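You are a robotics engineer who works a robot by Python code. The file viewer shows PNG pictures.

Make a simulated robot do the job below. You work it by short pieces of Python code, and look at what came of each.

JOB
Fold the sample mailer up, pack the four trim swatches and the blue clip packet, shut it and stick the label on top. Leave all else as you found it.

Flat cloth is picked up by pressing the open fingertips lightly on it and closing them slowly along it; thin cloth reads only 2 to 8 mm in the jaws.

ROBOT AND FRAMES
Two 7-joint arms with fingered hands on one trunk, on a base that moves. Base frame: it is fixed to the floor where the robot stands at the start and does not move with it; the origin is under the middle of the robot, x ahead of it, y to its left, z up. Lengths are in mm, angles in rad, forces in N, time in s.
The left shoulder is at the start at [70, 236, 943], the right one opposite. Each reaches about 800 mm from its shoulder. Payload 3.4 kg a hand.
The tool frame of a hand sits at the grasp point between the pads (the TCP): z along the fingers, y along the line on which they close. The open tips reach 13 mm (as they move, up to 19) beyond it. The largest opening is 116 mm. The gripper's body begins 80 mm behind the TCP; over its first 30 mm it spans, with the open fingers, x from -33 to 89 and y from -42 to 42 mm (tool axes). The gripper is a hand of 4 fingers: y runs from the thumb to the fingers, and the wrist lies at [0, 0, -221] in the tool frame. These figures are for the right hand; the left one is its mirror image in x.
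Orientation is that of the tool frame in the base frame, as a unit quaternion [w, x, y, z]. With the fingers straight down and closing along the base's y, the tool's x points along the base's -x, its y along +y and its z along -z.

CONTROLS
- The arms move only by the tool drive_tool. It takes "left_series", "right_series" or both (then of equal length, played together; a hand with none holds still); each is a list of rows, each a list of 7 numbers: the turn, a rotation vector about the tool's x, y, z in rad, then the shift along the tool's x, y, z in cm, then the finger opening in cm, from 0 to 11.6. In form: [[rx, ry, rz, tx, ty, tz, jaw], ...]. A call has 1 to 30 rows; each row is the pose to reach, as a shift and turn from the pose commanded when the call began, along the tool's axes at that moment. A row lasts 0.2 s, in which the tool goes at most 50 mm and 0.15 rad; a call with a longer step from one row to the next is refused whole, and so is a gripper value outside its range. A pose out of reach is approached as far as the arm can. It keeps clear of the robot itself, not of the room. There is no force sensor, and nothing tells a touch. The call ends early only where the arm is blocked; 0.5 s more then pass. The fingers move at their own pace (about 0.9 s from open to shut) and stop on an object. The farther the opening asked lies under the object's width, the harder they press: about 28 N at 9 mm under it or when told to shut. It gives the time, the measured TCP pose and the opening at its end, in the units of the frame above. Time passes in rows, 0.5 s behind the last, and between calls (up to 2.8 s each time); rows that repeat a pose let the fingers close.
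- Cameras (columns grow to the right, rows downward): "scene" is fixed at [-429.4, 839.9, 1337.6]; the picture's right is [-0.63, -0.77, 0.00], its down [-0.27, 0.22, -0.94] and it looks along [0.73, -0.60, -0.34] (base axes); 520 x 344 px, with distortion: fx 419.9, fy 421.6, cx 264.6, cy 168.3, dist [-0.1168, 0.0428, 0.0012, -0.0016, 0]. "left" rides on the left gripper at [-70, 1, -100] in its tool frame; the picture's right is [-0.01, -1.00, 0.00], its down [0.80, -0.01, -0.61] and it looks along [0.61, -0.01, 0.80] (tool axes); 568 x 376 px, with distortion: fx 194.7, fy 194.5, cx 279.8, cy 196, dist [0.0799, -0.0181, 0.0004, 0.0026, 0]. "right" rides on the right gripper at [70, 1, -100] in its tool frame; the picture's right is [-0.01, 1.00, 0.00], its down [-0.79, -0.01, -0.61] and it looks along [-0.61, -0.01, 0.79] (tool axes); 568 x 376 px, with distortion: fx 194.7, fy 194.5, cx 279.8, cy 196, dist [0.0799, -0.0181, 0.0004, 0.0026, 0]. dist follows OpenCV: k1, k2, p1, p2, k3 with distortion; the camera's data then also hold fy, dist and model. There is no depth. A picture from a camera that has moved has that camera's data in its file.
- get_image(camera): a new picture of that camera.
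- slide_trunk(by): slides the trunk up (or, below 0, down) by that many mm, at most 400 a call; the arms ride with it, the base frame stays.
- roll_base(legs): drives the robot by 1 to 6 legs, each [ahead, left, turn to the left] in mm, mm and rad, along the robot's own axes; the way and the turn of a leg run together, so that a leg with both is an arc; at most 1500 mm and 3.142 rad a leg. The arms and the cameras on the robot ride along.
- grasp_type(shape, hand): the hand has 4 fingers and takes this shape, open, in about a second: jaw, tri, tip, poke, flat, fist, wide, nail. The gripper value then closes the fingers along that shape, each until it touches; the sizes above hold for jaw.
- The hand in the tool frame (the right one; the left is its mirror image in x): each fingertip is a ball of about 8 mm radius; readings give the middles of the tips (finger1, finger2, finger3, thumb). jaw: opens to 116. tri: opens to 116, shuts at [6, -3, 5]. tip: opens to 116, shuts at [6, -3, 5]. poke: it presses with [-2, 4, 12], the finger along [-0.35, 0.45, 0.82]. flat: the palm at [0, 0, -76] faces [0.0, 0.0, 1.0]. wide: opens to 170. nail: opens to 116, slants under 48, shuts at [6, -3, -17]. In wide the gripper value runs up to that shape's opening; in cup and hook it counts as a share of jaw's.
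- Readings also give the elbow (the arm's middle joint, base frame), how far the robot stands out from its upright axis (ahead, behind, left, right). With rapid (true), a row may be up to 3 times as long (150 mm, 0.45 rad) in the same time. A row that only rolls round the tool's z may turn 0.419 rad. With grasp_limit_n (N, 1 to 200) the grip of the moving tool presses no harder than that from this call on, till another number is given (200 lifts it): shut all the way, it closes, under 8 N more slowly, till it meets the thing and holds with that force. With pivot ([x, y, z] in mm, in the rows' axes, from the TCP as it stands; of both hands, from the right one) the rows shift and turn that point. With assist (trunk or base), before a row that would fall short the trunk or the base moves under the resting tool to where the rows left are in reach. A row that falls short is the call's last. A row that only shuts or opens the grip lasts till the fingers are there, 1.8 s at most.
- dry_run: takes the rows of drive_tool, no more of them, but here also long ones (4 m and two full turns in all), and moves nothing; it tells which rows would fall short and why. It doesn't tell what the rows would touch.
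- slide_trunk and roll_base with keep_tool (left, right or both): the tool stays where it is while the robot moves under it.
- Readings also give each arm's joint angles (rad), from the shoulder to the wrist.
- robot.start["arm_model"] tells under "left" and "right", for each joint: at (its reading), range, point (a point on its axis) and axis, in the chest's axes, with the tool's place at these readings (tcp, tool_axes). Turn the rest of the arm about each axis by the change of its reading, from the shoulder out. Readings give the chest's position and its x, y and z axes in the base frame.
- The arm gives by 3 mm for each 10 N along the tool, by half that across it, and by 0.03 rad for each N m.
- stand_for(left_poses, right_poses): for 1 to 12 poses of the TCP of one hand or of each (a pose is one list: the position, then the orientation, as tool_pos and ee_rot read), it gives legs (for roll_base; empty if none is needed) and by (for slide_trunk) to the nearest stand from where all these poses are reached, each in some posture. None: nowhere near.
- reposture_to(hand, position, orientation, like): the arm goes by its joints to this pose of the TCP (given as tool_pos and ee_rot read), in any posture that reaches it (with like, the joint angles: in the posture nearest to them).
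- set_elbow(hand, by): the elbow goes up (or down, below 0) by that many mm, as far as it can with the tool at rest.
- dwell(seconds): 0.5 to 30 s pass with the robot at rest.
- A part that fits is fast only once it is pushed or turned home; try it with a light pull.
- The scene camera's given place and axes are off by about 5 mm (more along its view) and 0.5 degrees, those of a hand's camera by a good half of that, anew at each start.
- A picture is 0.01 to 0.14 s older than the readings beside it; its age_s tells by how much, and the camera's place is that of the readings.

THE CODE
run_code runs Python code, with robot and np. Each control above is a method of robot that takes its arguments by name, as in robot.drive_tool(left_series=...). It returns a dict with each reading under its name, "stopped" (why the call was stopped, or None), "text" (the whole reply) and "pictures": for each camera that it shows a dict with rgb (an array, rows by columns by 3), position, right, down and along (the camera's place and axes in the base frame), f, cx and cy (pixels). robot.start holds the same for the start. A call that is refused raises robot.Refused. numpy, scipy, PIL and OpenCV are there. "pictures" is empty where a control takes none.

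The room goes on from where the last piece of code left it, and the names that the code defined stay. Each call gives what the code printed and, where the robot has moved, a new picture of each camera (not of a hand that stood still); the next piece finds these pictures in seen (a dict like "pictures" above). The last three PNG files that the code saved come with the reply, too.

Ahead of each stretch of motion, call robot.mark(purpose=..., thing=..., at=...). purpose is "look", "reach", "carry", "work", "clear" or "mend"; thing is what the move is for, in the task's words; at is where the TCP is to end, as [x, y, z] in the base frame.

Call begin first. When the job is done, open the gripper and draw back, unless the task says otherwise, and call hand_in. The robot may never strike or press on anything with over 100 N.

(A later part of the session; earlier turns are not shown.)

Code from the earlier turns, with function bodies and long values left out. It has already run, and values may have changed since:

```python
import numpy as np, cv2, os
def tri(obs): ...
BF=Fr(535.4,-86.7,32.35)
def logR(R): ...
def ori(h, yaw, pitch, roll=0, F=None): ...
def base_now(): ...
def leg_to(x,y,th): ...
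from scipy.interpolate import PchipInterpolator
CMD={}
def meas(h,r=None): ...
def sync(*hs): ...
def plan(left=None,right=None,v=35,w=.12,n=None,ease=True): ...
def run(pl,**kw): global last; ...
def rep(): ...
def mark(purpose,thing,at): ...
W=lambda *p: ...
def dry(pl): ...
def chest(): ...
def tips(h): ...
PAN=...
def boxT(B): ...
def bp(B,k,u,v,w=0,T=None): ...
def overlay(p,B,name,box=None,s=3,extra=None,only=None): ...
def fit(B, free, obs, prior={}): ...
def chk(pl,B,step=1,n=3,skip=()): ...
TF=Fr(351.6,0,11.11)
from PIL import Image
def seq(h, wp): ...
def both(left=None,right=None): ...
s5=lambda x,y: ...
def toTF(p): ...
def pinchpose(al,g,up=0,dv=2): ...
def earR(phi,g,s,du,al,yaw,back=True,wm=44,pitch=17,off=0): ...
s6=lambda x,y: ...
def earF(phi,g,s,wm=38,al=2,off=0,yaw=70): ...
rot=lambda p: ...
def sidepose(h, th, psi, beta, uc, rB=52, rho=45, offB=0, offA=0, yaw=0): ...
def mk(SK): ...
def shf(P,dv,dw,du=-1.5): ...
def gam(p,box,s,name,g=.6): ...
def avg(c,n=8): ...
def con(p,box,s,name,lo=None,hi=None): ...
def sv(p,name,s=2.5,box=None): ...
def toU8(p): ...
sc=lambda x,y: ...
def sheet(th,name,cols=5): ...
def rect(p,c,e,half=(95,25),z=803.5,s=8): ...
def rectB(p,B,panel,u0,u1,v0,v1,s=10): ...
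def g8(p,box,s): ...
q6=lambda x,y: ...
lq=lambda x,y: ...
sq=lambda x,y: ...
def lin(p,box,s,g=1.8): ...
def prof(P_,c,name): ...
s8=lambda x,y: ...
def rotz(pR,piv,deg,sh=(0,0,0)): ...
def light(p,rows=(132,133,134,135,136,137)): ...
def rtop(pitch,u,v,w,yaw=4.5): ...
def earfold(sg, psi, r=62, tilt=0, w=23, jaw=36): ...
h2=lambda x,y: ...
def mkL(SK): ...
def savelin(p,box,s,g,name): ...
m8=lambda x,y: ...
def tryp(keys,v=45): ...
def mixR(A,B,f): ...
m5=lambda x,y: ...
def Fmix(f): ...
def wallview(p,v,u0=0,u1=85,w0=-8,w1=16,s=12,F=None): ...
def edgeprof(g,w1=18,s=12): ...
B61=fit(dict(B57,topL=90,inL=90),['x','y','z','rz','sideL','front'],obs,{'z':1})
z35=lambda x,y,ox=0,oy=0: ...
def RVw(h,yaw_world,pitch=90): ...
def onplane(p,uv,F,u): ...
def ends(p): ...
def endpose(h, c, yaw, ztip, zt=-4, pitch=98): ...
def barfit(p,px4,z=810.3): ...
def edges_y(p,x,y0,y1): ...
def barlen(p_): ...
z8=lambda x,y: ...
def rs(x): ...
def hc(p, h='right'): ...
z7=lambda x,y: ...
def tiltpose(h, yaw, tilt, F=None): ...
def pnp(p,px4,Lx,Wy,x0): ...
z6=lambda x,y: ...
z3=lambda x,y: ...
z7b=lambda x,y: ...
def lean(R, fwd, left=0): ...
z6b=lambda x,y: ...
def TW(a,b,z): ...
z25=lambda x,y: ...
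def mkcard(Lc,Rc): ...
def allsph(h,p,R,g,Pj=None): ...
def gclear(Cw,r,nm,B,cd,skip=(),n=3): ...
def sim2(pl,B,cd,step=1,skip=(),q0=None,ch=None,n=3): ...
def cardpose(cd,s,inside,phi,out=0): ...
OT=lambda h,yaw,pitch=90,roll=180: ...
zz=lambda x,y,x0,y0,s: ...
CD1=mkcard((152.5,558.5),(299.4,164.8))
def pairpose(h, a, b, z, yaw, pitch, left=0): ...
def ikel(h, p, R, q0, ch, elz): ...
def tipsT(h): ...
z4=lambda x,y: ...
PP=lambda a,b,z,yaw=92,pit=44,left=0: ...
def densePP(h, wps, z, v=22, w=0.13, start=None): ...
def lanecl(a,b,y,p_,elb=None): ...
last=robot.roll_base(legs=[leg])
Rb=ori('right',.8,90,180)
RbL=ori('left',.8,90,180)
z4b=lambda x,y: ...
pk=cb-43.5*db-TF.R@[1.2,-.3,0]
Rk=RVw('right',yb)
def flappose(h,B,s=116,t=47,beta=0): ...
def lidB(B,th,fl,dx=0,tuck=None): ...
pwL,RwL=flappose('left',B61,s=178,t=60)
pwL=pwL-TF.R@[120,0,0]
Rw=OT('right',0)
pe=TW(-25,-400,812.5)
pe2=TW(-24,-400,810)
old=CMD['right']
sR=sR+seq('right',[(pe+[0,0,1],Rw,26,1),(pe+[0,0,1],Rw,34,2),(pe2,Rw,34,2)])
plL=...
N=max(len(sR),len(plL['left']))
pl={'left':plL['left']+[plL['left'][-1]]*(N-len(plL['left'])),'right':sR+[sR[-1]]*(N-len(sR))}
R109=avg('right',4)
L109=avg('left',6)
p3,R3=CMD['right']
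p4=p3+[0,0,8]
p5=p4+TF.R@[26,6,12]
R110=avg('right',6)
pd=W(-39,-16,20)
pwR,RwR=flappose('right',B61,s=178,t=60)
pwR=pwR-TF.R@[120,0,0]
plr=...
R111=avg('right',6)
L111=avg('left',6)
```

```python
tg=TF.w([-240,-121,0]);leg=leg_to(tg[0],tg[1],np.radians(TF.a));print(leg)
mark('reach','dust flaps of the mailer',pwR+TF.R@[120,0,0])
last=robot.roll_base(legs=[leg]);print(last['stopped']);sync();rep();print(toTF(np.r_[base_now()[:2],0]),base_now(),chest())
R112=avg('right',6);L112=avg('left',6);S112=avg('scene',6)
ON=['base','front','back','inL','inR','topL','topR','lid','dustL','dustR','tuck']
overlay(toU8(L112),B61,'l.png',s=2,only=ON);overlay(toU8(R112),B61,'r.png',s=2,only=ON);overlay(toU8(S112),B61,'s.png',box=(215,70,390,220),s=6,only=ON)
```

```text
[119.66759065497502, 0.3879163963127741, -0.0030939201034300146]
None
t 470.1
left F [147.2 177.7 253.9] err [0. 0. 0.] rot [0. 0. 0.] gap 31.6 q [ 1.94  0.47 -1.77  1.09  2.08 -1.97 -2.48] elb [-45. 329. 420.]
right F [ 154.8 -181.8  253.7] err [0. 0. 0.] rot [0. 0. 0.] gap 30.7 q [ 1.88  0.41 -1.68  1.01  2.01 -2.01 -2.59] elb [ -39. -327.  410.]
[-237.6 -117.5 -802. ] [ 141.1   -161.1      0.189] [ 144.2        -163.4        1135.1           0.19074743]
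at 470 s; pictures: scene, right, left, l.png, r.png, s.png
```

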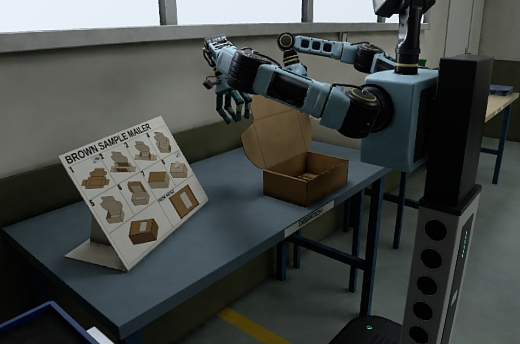

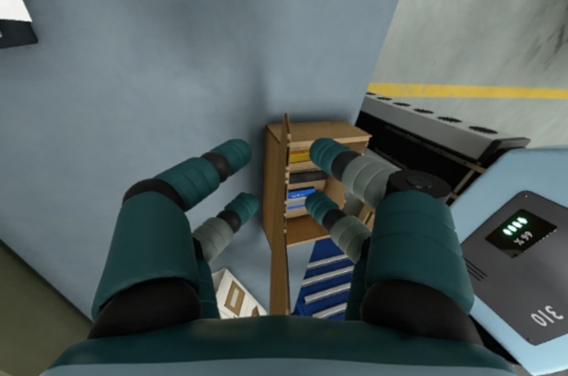

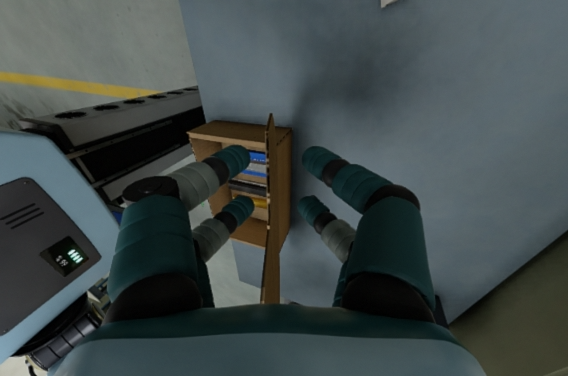

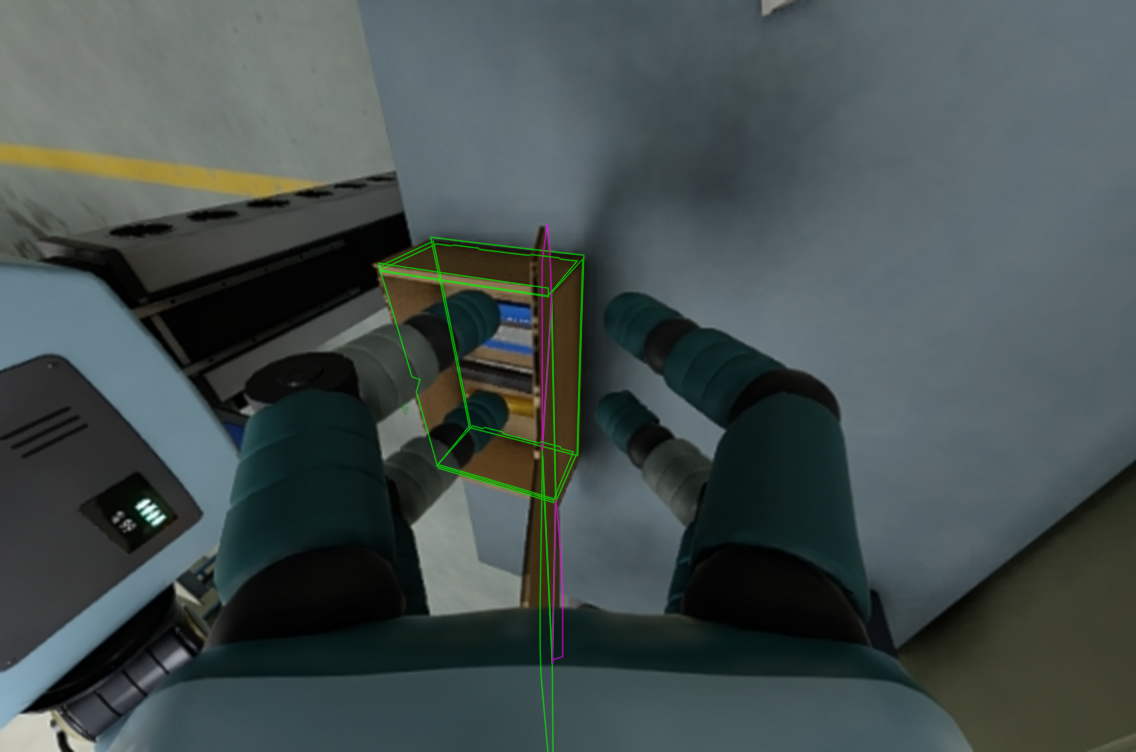

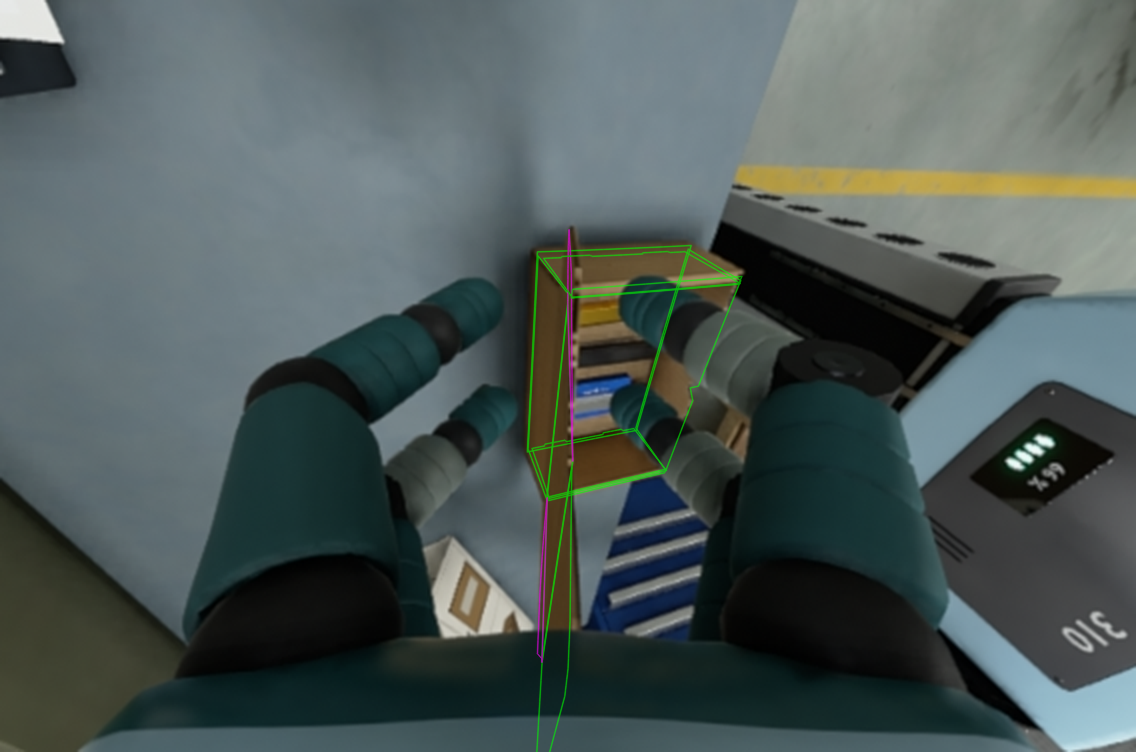

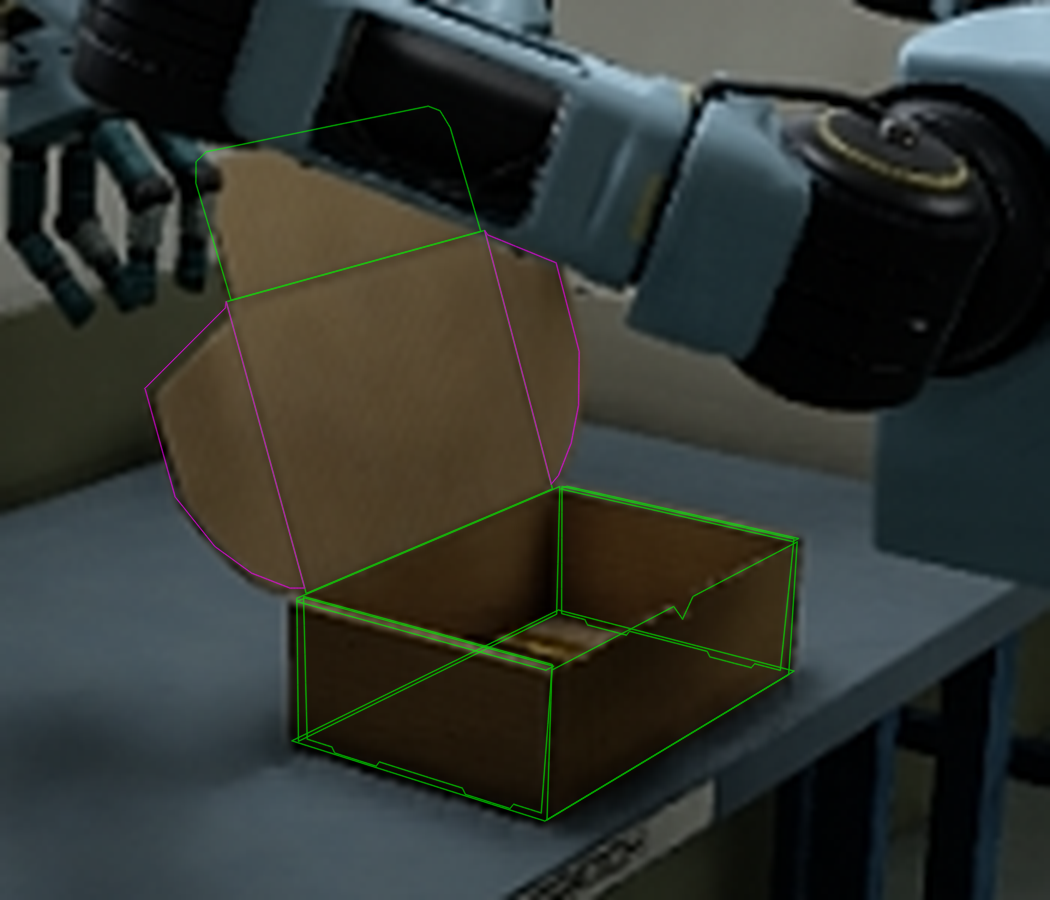

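```python
savelin(L112,(240,100,310,270),6,1.6,'a.png');savelin(R112,(255,100,325,270),6,1.4,'b.png');savelin(R111,(70,90,220,250),6,1.2,'c.png')
```

```text
at 470 s; pictures: a.png, b.png, c.png
```

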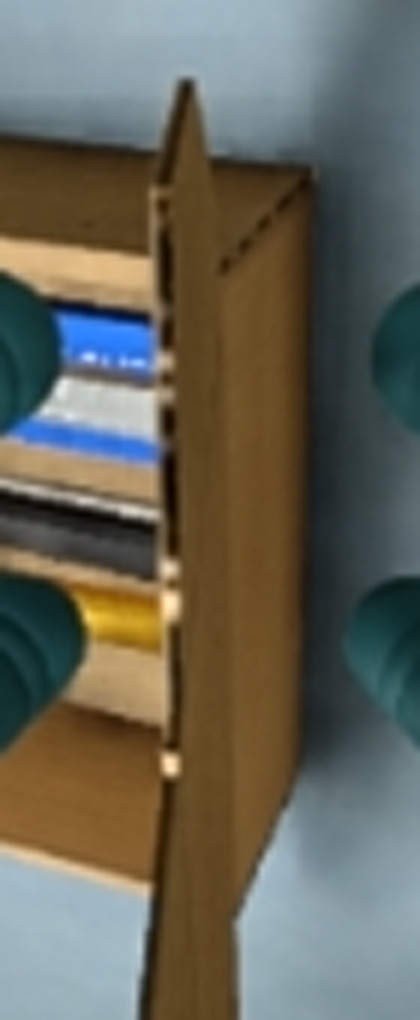

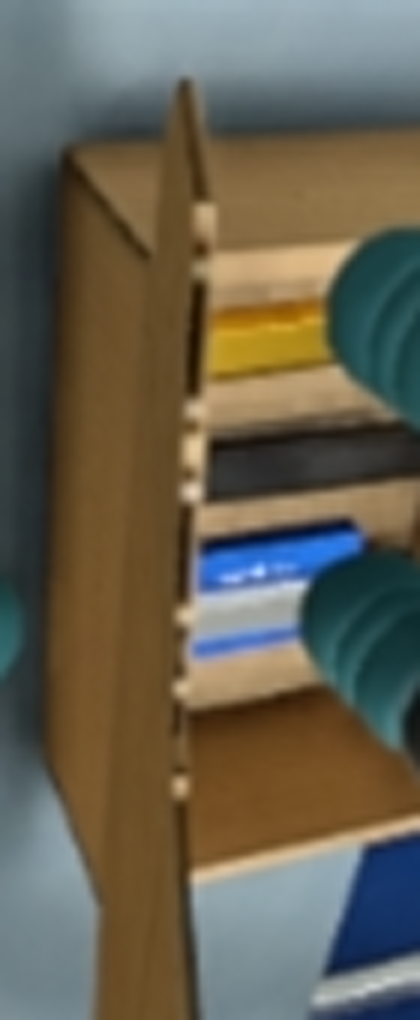

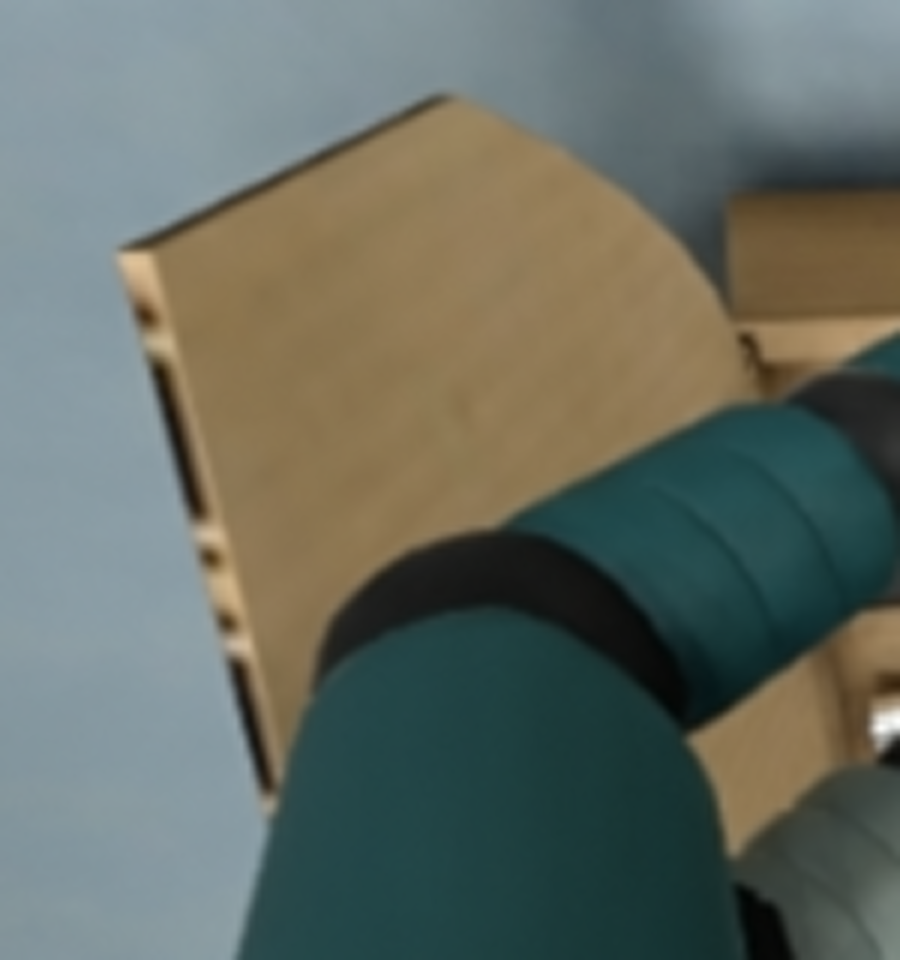

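```python
la=lambda x,y:zz(x,y,240,100,6);rb=lambda x,y:zz(x,y,255,100,6);rc=lambda x,y:zz(x,y,70,90,6);l5=lambda x,y:zz(x,y,230,110,5);r5=lambda x,y:zz(x,y,110,110,5)
R1h,R2h=hc(R111),hc(R112)
for nm,ob,key in(('L293',[(L112,la(161,186)),(L111,l5(1073,230))],('dustL',293,194,-1.3)),('L236',[(L112,la(185,80)),(L111,l5(860,91))],('dustL',236,194,-1.3)),('Lbl',[(L112,la(170,597)),(L111,l5(981,622))],None),
   ('R293',[(R2h,rb(205,203)),(R1h,rc(136,250))],('dustR',293,-194,-1.3)),('R236',[(R2h,rb(185,80)),(R1h,rc(448,96))],('dustR',236,-194,-1.3)),('Rbl',[(R2h,rb(184,615)),(R1h,rc(272,805))],None)):
    X,e=tri(ob);print(nm,BF.l(X).round(1),e,bp(B61,*key).round(1) if key else '')
obs=[(L112,('dustL',293,194,-1.3),la(161,186)),(L111,('dustL',293,194,-1.3),l5(1073,230)),(L112,('dustL',236,194,-1.3),la(185,80)),(L111,('dustL',236,194,-1.3),l5(860,91)),(L112,('lid',324,117,-1.3),la(171,765)),
(R2h,('dustR',293,-194,-1.3),rb(205,203)),(R1h,('dustR',293,-194,-1.3),rc(136,250)),(R2h,('dustR',236,-194,-1.3),rb(185,80)),(R1h,('dustR',236,-194,-1.3),rc(448,96)),(R2h,('lid',324,-117,-1.3),rb(180,785)),
(L112,('back',164,128,-2.6),la(224,272)),(R2h,('back',164,-128,-2.6),rb(150,254)),(L112,('base',83,130,-2.6),la(316,172)),(R2h,('base',83,-130,-2.6),rb(66,150))]
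B62=fit(B61,['x','y','z','rz','lid','dustL','dustR'],obs,{'z':1})
print(bp(B62,'lid',164,0,-1.3),bp(B61,'lid',164,0,-1.3))
```

```text
L293 [120.  195.6 206.1] [0.0, 0.0] [124.8 196.  205.6]
L236 [102.  194.8 154. ] [0.1, 0.1] [105.6 195.8 151.9]
Lbl [127.8 143.  224.5] [1.8, 1.8] 
R293 [ 131.1 -189.4  204.4] [0.6, 0.6] [ 136.4 -191.4  203.3]
R236 [ 113.5 -189.3  151. ] [0.7, 0.7] [ 117.2 -191.7  149.7]
Rbl [ 134.9 -135.5  224.3] [0.6, 0.6] 
{'x': 2.0, 'y': -0.0, 'z': 4.6, 'rz': 1.3, 'lid': -17.5, 'dustL': 1.0, 'dustR': -0.8} res [1.8 0.9 1.8 1.6 1.  2.5 1.9 2.4 1.1 1.1 0.6 1.8 1.1 1.4]
[84.89555804  1.8859253  85.2895929 ] [82.88131313  1.43810692 84.51887693]
at 470 s; pictures: none, as the robot has not moved
```

```python
off=-TF.R@np.array([0.,0,0])
G={h:flappose(h,B62,s=115,t=47) for h in('left','right')};G1={h:flappose(h,B62,s=152,t=49) for h in G}
pl=plan(left=[(*G1['left'],31,16),(*G['left'],31,16)],right=[(*G1['right'],31,16),(*G['right'],31,16)],w=.06)
sim2(pl,B62,CD1,2,n=2)
mark('reach','dust flaps of the mailer',G['right'][0])
if dry(pl): r=run(pl)
def inpanel(h,B,k):
    Rk,tk=boxT(B)[k];return ((tips(h)-tk)@Rk).round(1)
print(inpanel('left',B62,'dustL'),inpanel('right',B62,'dustR'))
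L113=avg('left',4);R113=avg('right',4)
Image.fromarray(np.concatenate([np.array(lin(p_,(205,70,365,290),4,1.3)) for p_ in (L113,R113)],1)).save('a.png')
```

```text
l 0 [260.  62. 250.] [ 1.9   0.48 -1.73  1.12  2.06 -1.97 -2.44] 0 0.0 d 519.0 elb [ 77. 218. 413.] [(21.1, 'dustL', 'tipb+'), (31.8, 'lid', 'tipb+')]
l 2 [245.  56. 231.] [ 1.88  0.56 -1.71  1.29  2.04 -1.9  -2.33] 0 0.0 d 496.0 elb [ 70. 237. 405.] [(13.5, 'dustL', 'tipb-'), (26.3, 'tuck', 'palm')]
l 4 [237.  55. 206.] [ 1.83  0.6  -1.71  1.37  2.01 -1.85 -2.29] 0 0.0 d 483.0 elb [ 69. 246. 393.] [(13.0, 'dustL', 'tipc-'), (18.1, 'tuck', 'palm')]
l 5 [236.  55. 200.] [ 1.82  0.6  -1.7   1.38  2.   -1.84 -2.29] 0 0.0 d 481.0 elb [ 69. 248. 389.] [(14.2, 'dustL', 'tipc-'), (18.0, 'tuck', 'palm')]
r 0 [ 269. -291.  250.] [ 1.88  0.42 -1.7   1.04  2.03 -1.99 -2.57] 0 0.0 d 530.0 elb [  82. -441.  409.] [(25.3, 'dustR', 'tipb+'), (40.2, 'lid', 'tipb+')]
r 2 [ 255. -279.  232.] [ 1.86  0.47 -1.7   1.19  2.03 -1.91 -2.41] 0 0.0 d 510.0 elb [  79. -454.  405.] [(13.9, 'dustR', 'tipb-'), (27.1, 'tuck', 'palm')]
r 4 [ 246. -277.  206.] [ 1.82  0.51 -1.69  1.29  2.   -1.86 -2.37] 0 0.0 d 497.0 elb [  77. -465.  393.] [(13.1, 'dustR', 'tipb-'), (18.1, 'tuck', 'palm')]
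r 5 [ 245. -277.  199.] [ 1.8   0.52 -1.69  1.3   1.99 -1.85 -2.37] 0 0.0 d 494.0 elb [  77. -467.  389.] [(14.2, 'dustR', 'tipb-'), (18.0, 'tuck', 'palm')]
rows 6 every row is in reach
t 472.1
left F [115.3 169.2 202. ] err [-2.4  0.5  2.4] rot [-0.    -0.004 -0.002] gap 31.6 q [ 1.87  0.61 -1.77  1.41  2.04 -1.81 -2.3 ] elb [-56. 364. 398.]
right F [ 124.9 -162.1  198.3] err [-1.9  1.1 -0.8] rot [-0.002 -0.001 -0.   ] gap 30.7 q [ 1.8   0.52 -1.68  1.32  1.99 -1.85 -2.35] elb [ -44. -356.  389.]
[[280.  186.3  24.6]
 [280.9 147.7  24. ]
 [279.9 147.7 -21.5]
 [281.  185.5 -21.2]] [[ 278.  -184.1   24.5]
 [ 278.4 -145.7   23.7]
 [ 277.  -145.6  -22.6]
 [ 277.7 -183.5  -23.5]]
at 472 s; pictures: scene, right, left, a.png
```

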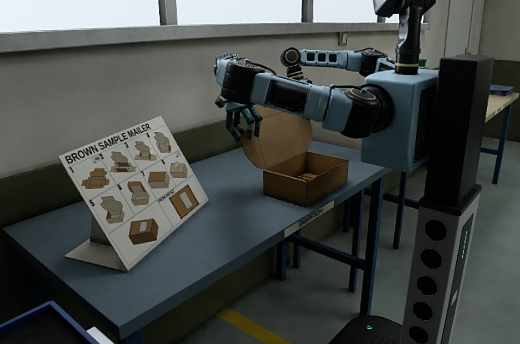

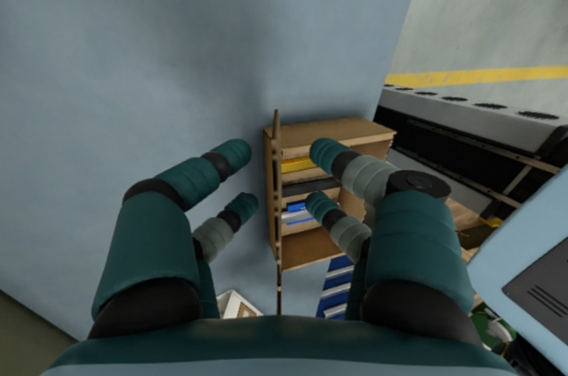

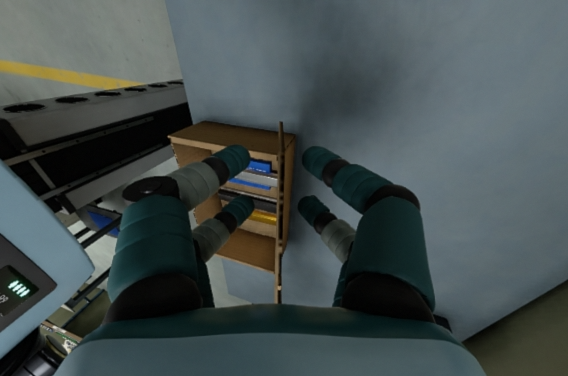

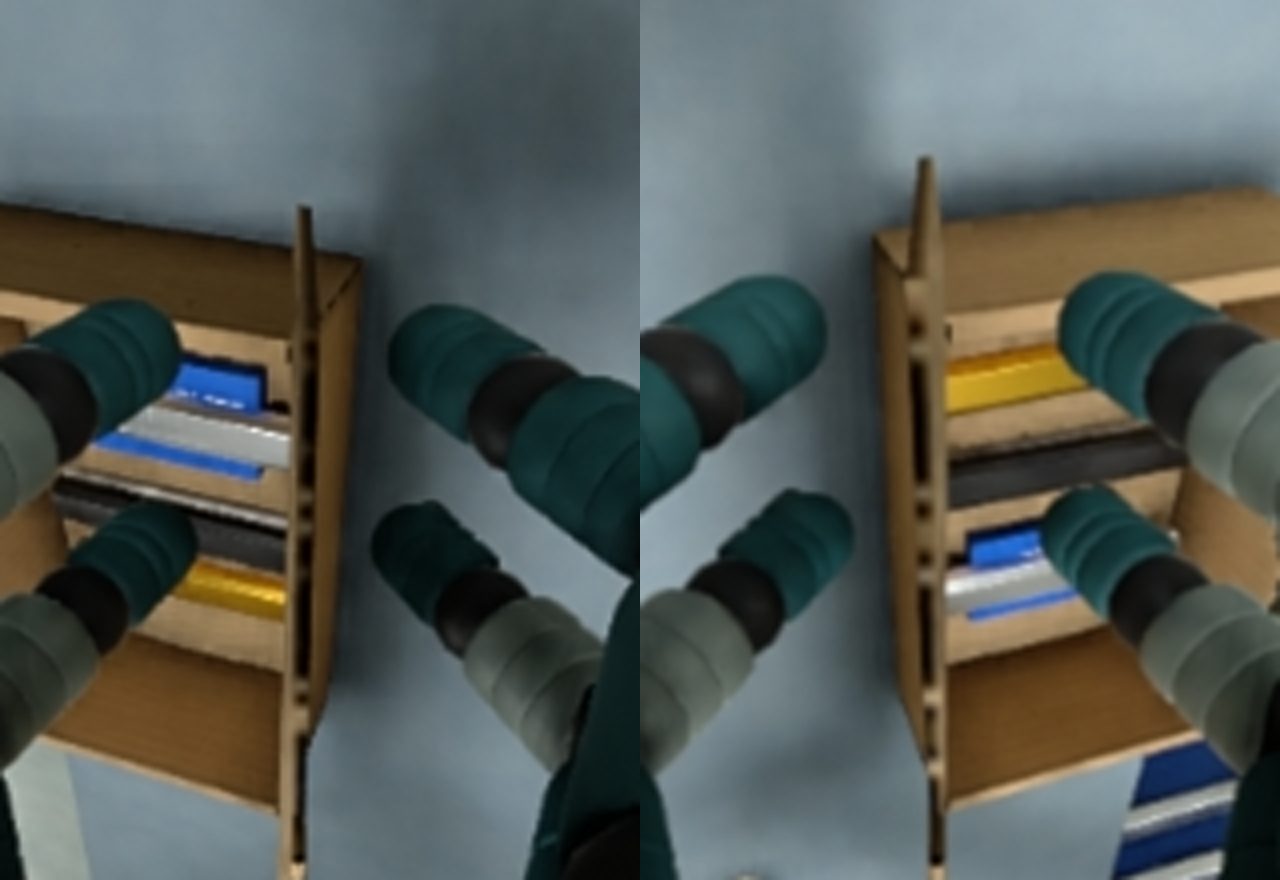

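```python
for h in G: CMD[h]=(meas(h)[0],CMD[h][1])
mark('reach','dust flaps of the mailer',G['right'][0])
r=run(both(left=[(*G['left'],12,1),(*G['left'],0,2)],right=[(*G['right'],12,1),(*G['right'],0,2)]),grasp_limit_n=200)
print(inpanel('left',B62,'dustL'),inpanel('right',B62,'dustR'))
th0=180-B62['back']-B62['lid']
def lidpath(keys,w=.135,v=40):
    # keys: rows of (theta,flap,dx,dy,dz)
    A=np.array(keys,float);d=np.diff(A,axis=0);T=np.r_[0,np.cumsum(np.maximum(np.radians(np.hypot(d[:,0],d[:,1]))/w,np.hypot(d[:,2],d[:,3])/v))]
    N=int(np.ceil(T[-1]+1));vel=np.ones(N);vel[0]=vel[-1]=.5;X=PchipInterpolator(T,A)(np.cumsum(vel)/vel.sum()*T[-1]*(1-1e-9));Q=[]
    for th,fl,dx,dy,dz in X:
        b=lidB(B62,th,fl,dx);b['y']+=dy;b['z']+=dz;Q.append(b)
    return Q,{h:[(*flappose(h,b,115,47),0) for b in Q] for h in('left','right')}
Q1,pl=lidpath([(th0,0,0,0,0),(100,50,8,0,1),(90,88,30,-4,1.5),(80,98,55,-9,1.5)])
pp_=[CMD['left']]+pl['left'];print([round(float(np.linalg.norm(logR(a[1].T@b[1]))),3) for a,b in zip(pp_,pp_[1:])]);dry(pl)
```

```text
t 474.2
left F [118.  168.5 198.7] err [ 0.3 -0.1 -0.9] rot [-0.    -0.003 -0.001] gap 1.9 q [ 1.87  0.6  -1.77  1.4   2.04 -1.8  -2.3 ] elb [-55. 362. 398.]
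right F [ 127.2 -163.7  199.1] err [ 0.5 -0.5  0. ] rot [-0.002 -0.     0.001] gap 0.0 q [ 1.8   0.52 -1.68  1.3   1.98 -1.86 -2.36] elb [ -44. -354.  389.]
[[279.6 184.4   3.7]
 [280.6 147.    6.1]
 [279.9 147.4  -7.3]
 [280.2 184.2  -7.7]] [[ 280.4 -185.4    6. ]
 [ 280.2 -147.7    5.5]
 [ 280.9 -147.4   -6.9]
 [ 280.5 -185.4   -5.1]]
[0.047, 0.13, 0.13, 0.13, 0.13, 0.13, 0.129, 0.131, 0.135, 0.135, 0.132, 0.125, 0.119, 0.132, 0.069]
rows 15 every row is in reach
at 474 s; pictures: scene, right, left
```

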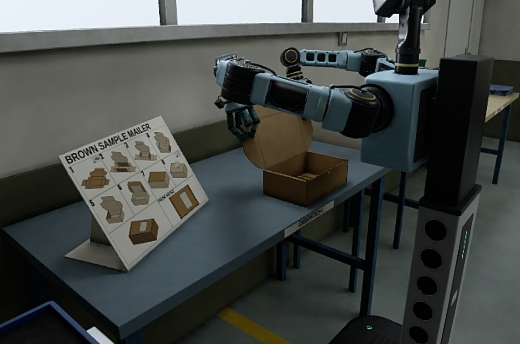

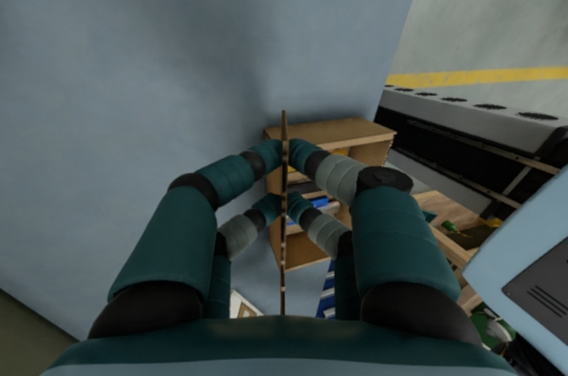

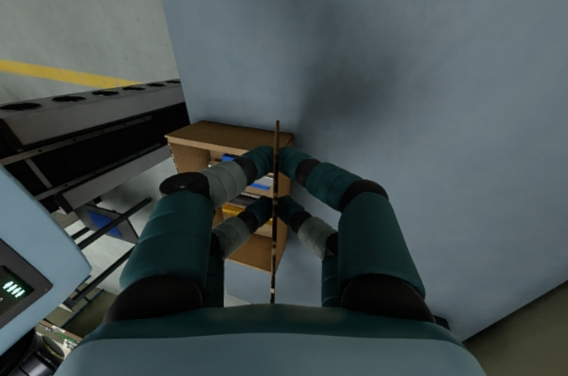

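```python
mark('work','mailer: fold the dust flaps in',pl['right'][-1][0])
r=run(pl)
B63=Q1[-1];print(inpanel('left',B63,'dustL'),inpanel('right',B63,'dustR'))
L114=avg('left',4);R114=avg('right',4);S114=avg('scene',6)
overlay(toU8(L114),B63,'l.png',s=2,only=ON);overlay(toU8(hc(R114)),B63,'r.png',s=2,only=ON);overlay(toU8(S114),B63,'s.png',box=(215,70,390,220),s=6,only=ON)
```

```text
t 477.8
left F [ 71.4 102.6 196.2] err [ 0.7 -1.2 -0.7] rot [0.003 0.    0.005] gap 1.9 q [ 2.21  0.66 -1.97  2.04  1.85 -1.33 -0.13] elb [-94. 376. 462.]
right F [  75.5 -122.6  196.6] err [-0.3 -1.6 -0.3] rot [ 0.002  0.005 -0.005] gap 0.0 q [ 2.13  0.7  -1.89  2.03  1.8  -1.38 -0.2 ] elb [ -92. -399.  445.]
[[279.5 184.2   5.6]
 [280.4 146.8   7.7]
 [279.8 147.3  -5.6]
 [280.2 184.   -5.8]] [[ 280.2 -185.1    5. ]
 [ 279.8 -147.4    4.2]
 [ 279.5 -147.7   -9.5]
 [ 280.1 -185.    -6.1]]
at 478 s; pictures: scene, right, left, l.png, r.png, s.png
```

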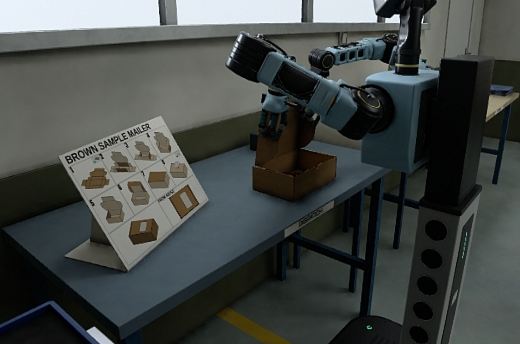

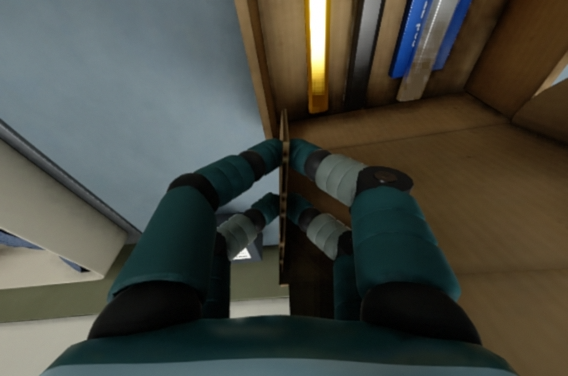

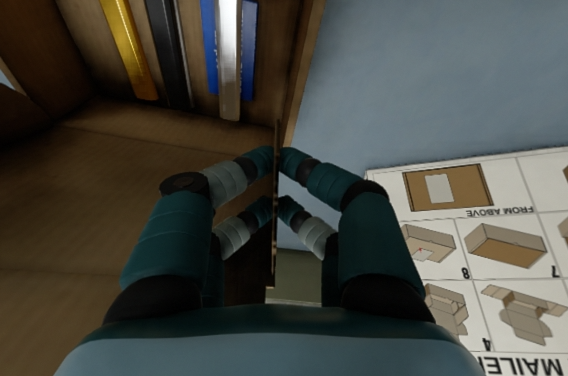

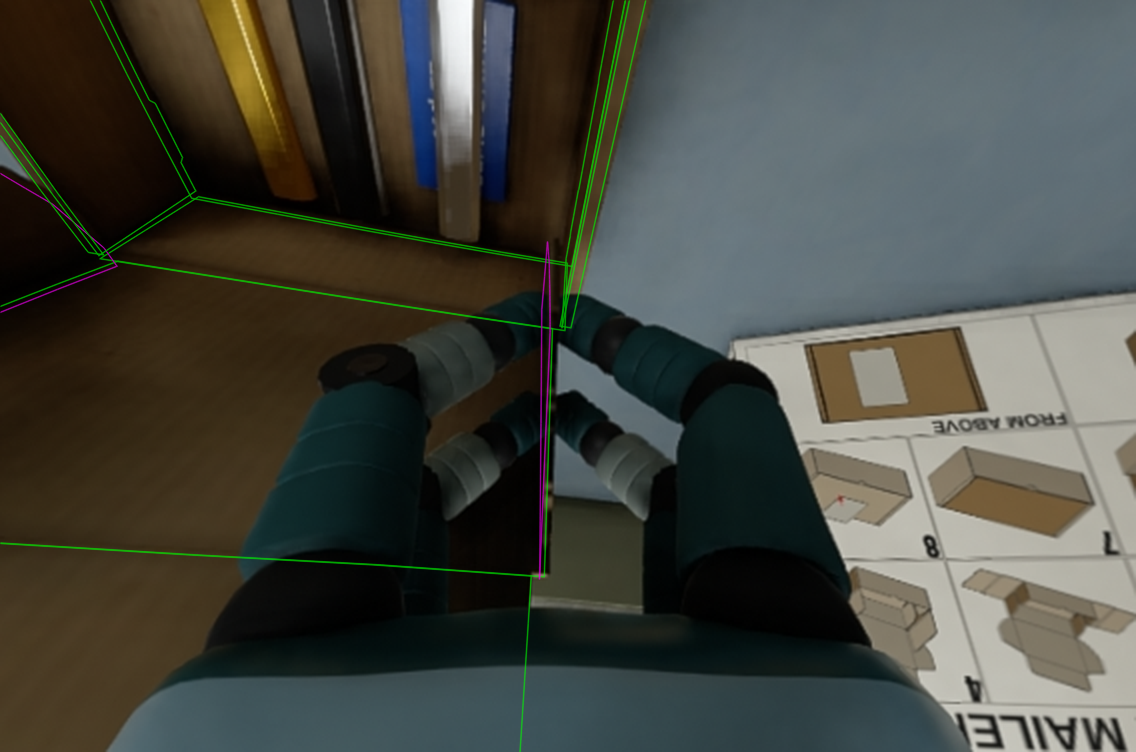

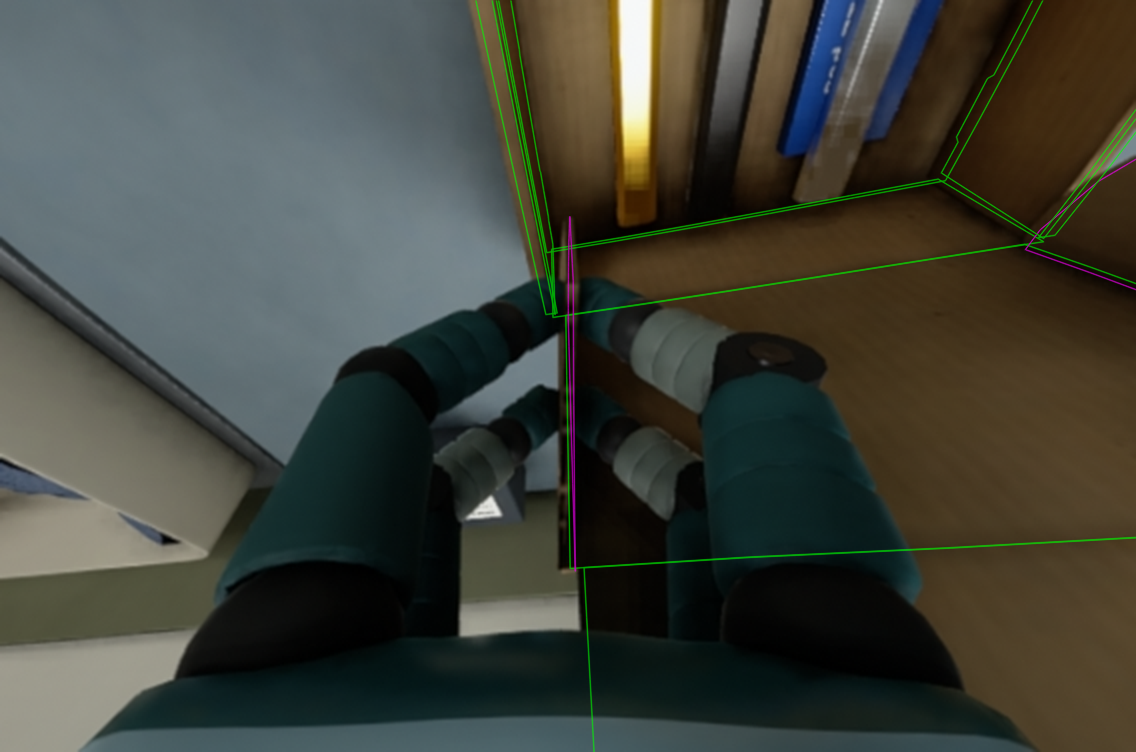

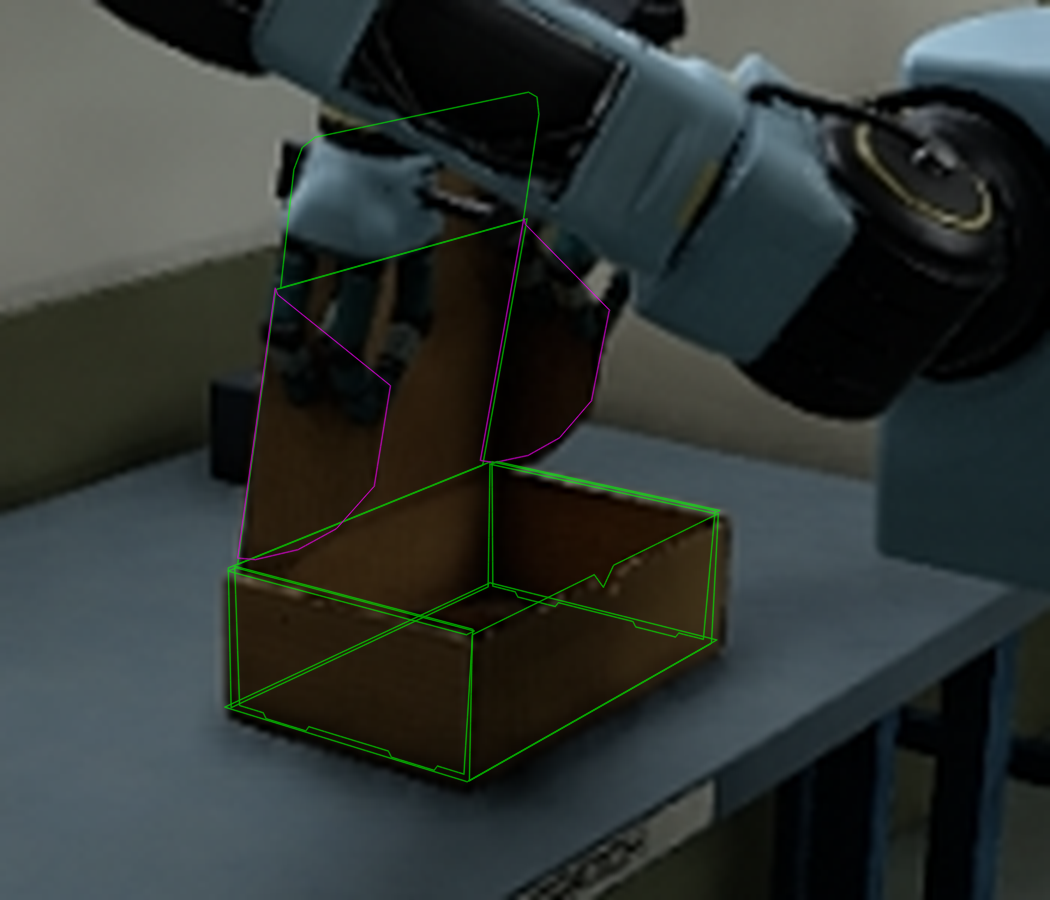

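```python
Q2,pl=lidpath([(80,98,55,-9,1.5),(60,98.5,100,-18,1.5),(44,97.5,138,-24,1),(38,96,146,-25,0)],w=.11,v=22)
sim2(pl,Q2[-1],CD1,3,skip=tuple(PAN),n=1)
mark('work','mailer: lower the lid with the dust flaps inside',pl['right'][-1][0])
if dry(pl): r=run(pl)
B64=Q2[-1];print(inpanel('left',B64,'dustL'),inpanel('right',B64,'dustR'),chest())
L115=avg('left',6);R115=avg('right',6);S115=avg('scene',6)
overlay(toU8(L115),B64,'l.png',s=2,only=ON);overlay(toU8(hc(R115)),B64,'r.png',s=2,only=ON);overlay(toU8(S115),B64,'s.png',box=(195,70,370,220),s=6,only=ON)
```

```text
l 0 [190. -12. 193.] [ 1.99  0.71 -1.75  2.07  1.67 -1.46 -0.06] 0 0.0 d 344.0 elb [ 38. 274. 419.] [(176.2, 'table', 'tipc-')]
l 3 [201. -21. 166.] [ 1.83  0.73 -1.73  2.28  1.18 -1.47  0.19] 0 0.0 d 293.0 elb [ 47. 277. 384.] [(143.2, 'table', 'tipc-')]
l 6 [222. -26. 129.] [ 1.58  0.7  -1.8   2.36  0.57 -1.56  0.33] 0 0.0 d 274.0 elb [ 58. 270. 327.] [(103.3, 'table', 'tipc-')]
l 7 [223. -26. 122.] [ 1.48  0.7  -1.78  2.37  0.44 -1.6   0.3 ] 0 0.0 d 273.0 elb [ 57. 271. 306.] [(96.0, 'table', 'tipc-')]
r 0 [ 195. -237.  193.] [ 1.96  0.75 -1.73  2.07  1.65 -1.47 -0.15] 0 0.0 d 346.0 elb [  33. -521.  411.] [(176.2, 'table', 'tipc-')]
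r 3 [ 206. -245.  166.] [ 1.76  0.86 -1.67  2.32  1.15 -1.45  0.05] 0 0.0 d 285.0 elb [  25. -545.  368.] [(143.2, 'table', 'tipc-')]
r 6 [ 227. -253.  129.] [ 1.41  0.92 -1.65  2.43  0.49 -1.47  0.11] 0 0.0 d 257.0 elb [  13. -557.  300.] [(103.3, 'table', 'tipc-')]
r 7 [ 228. -254.  122.] [ 1.29  0.93 -1.6   2.43  0.36 -1.48  0.08] 0 0.0 d 256.0 elb [   7. -558.  280.] [(96.0, 'table', 'tipc-')]
rows 8 every row is in reach
t 479.9
left F [105.4  88.1 121.4] err [ 0.4 -0.1 -0.9] rot [-0.005 -0.001  0.007] gap 1.9 q [ 2.09  0.43 -2.3   2.37  0.67 -1.32  0.77] elb [-55. 325. 445.]
right F [ 109.7 -141.7  123.8] err [-0.5 -1.7  1.5] rot [ 0.003 -0.003 -0.004] gap 0.0 q [ 1.95  0.76 -2.23  2.44  0.49 -1.31  0.49] elb [ -83. -417.  399.]
[[279.3 184.9   4.4]
 [280.4 147.6   6.4]
 [279.4 146.8  -6.7]
 [280.3 184.2  -6.9]] [[ 281.6 -184.     4.9]
 [ 281.9 -145.8    2.9]
 [ 281.2 -146.5   -9.4]
 [ 281.6 -183.3   -6. ]] [ 141.2        -164.4        1136.7           0.19074743]
at 480 s; pictures: scene, right, left, l.png, r.png, s.png
```

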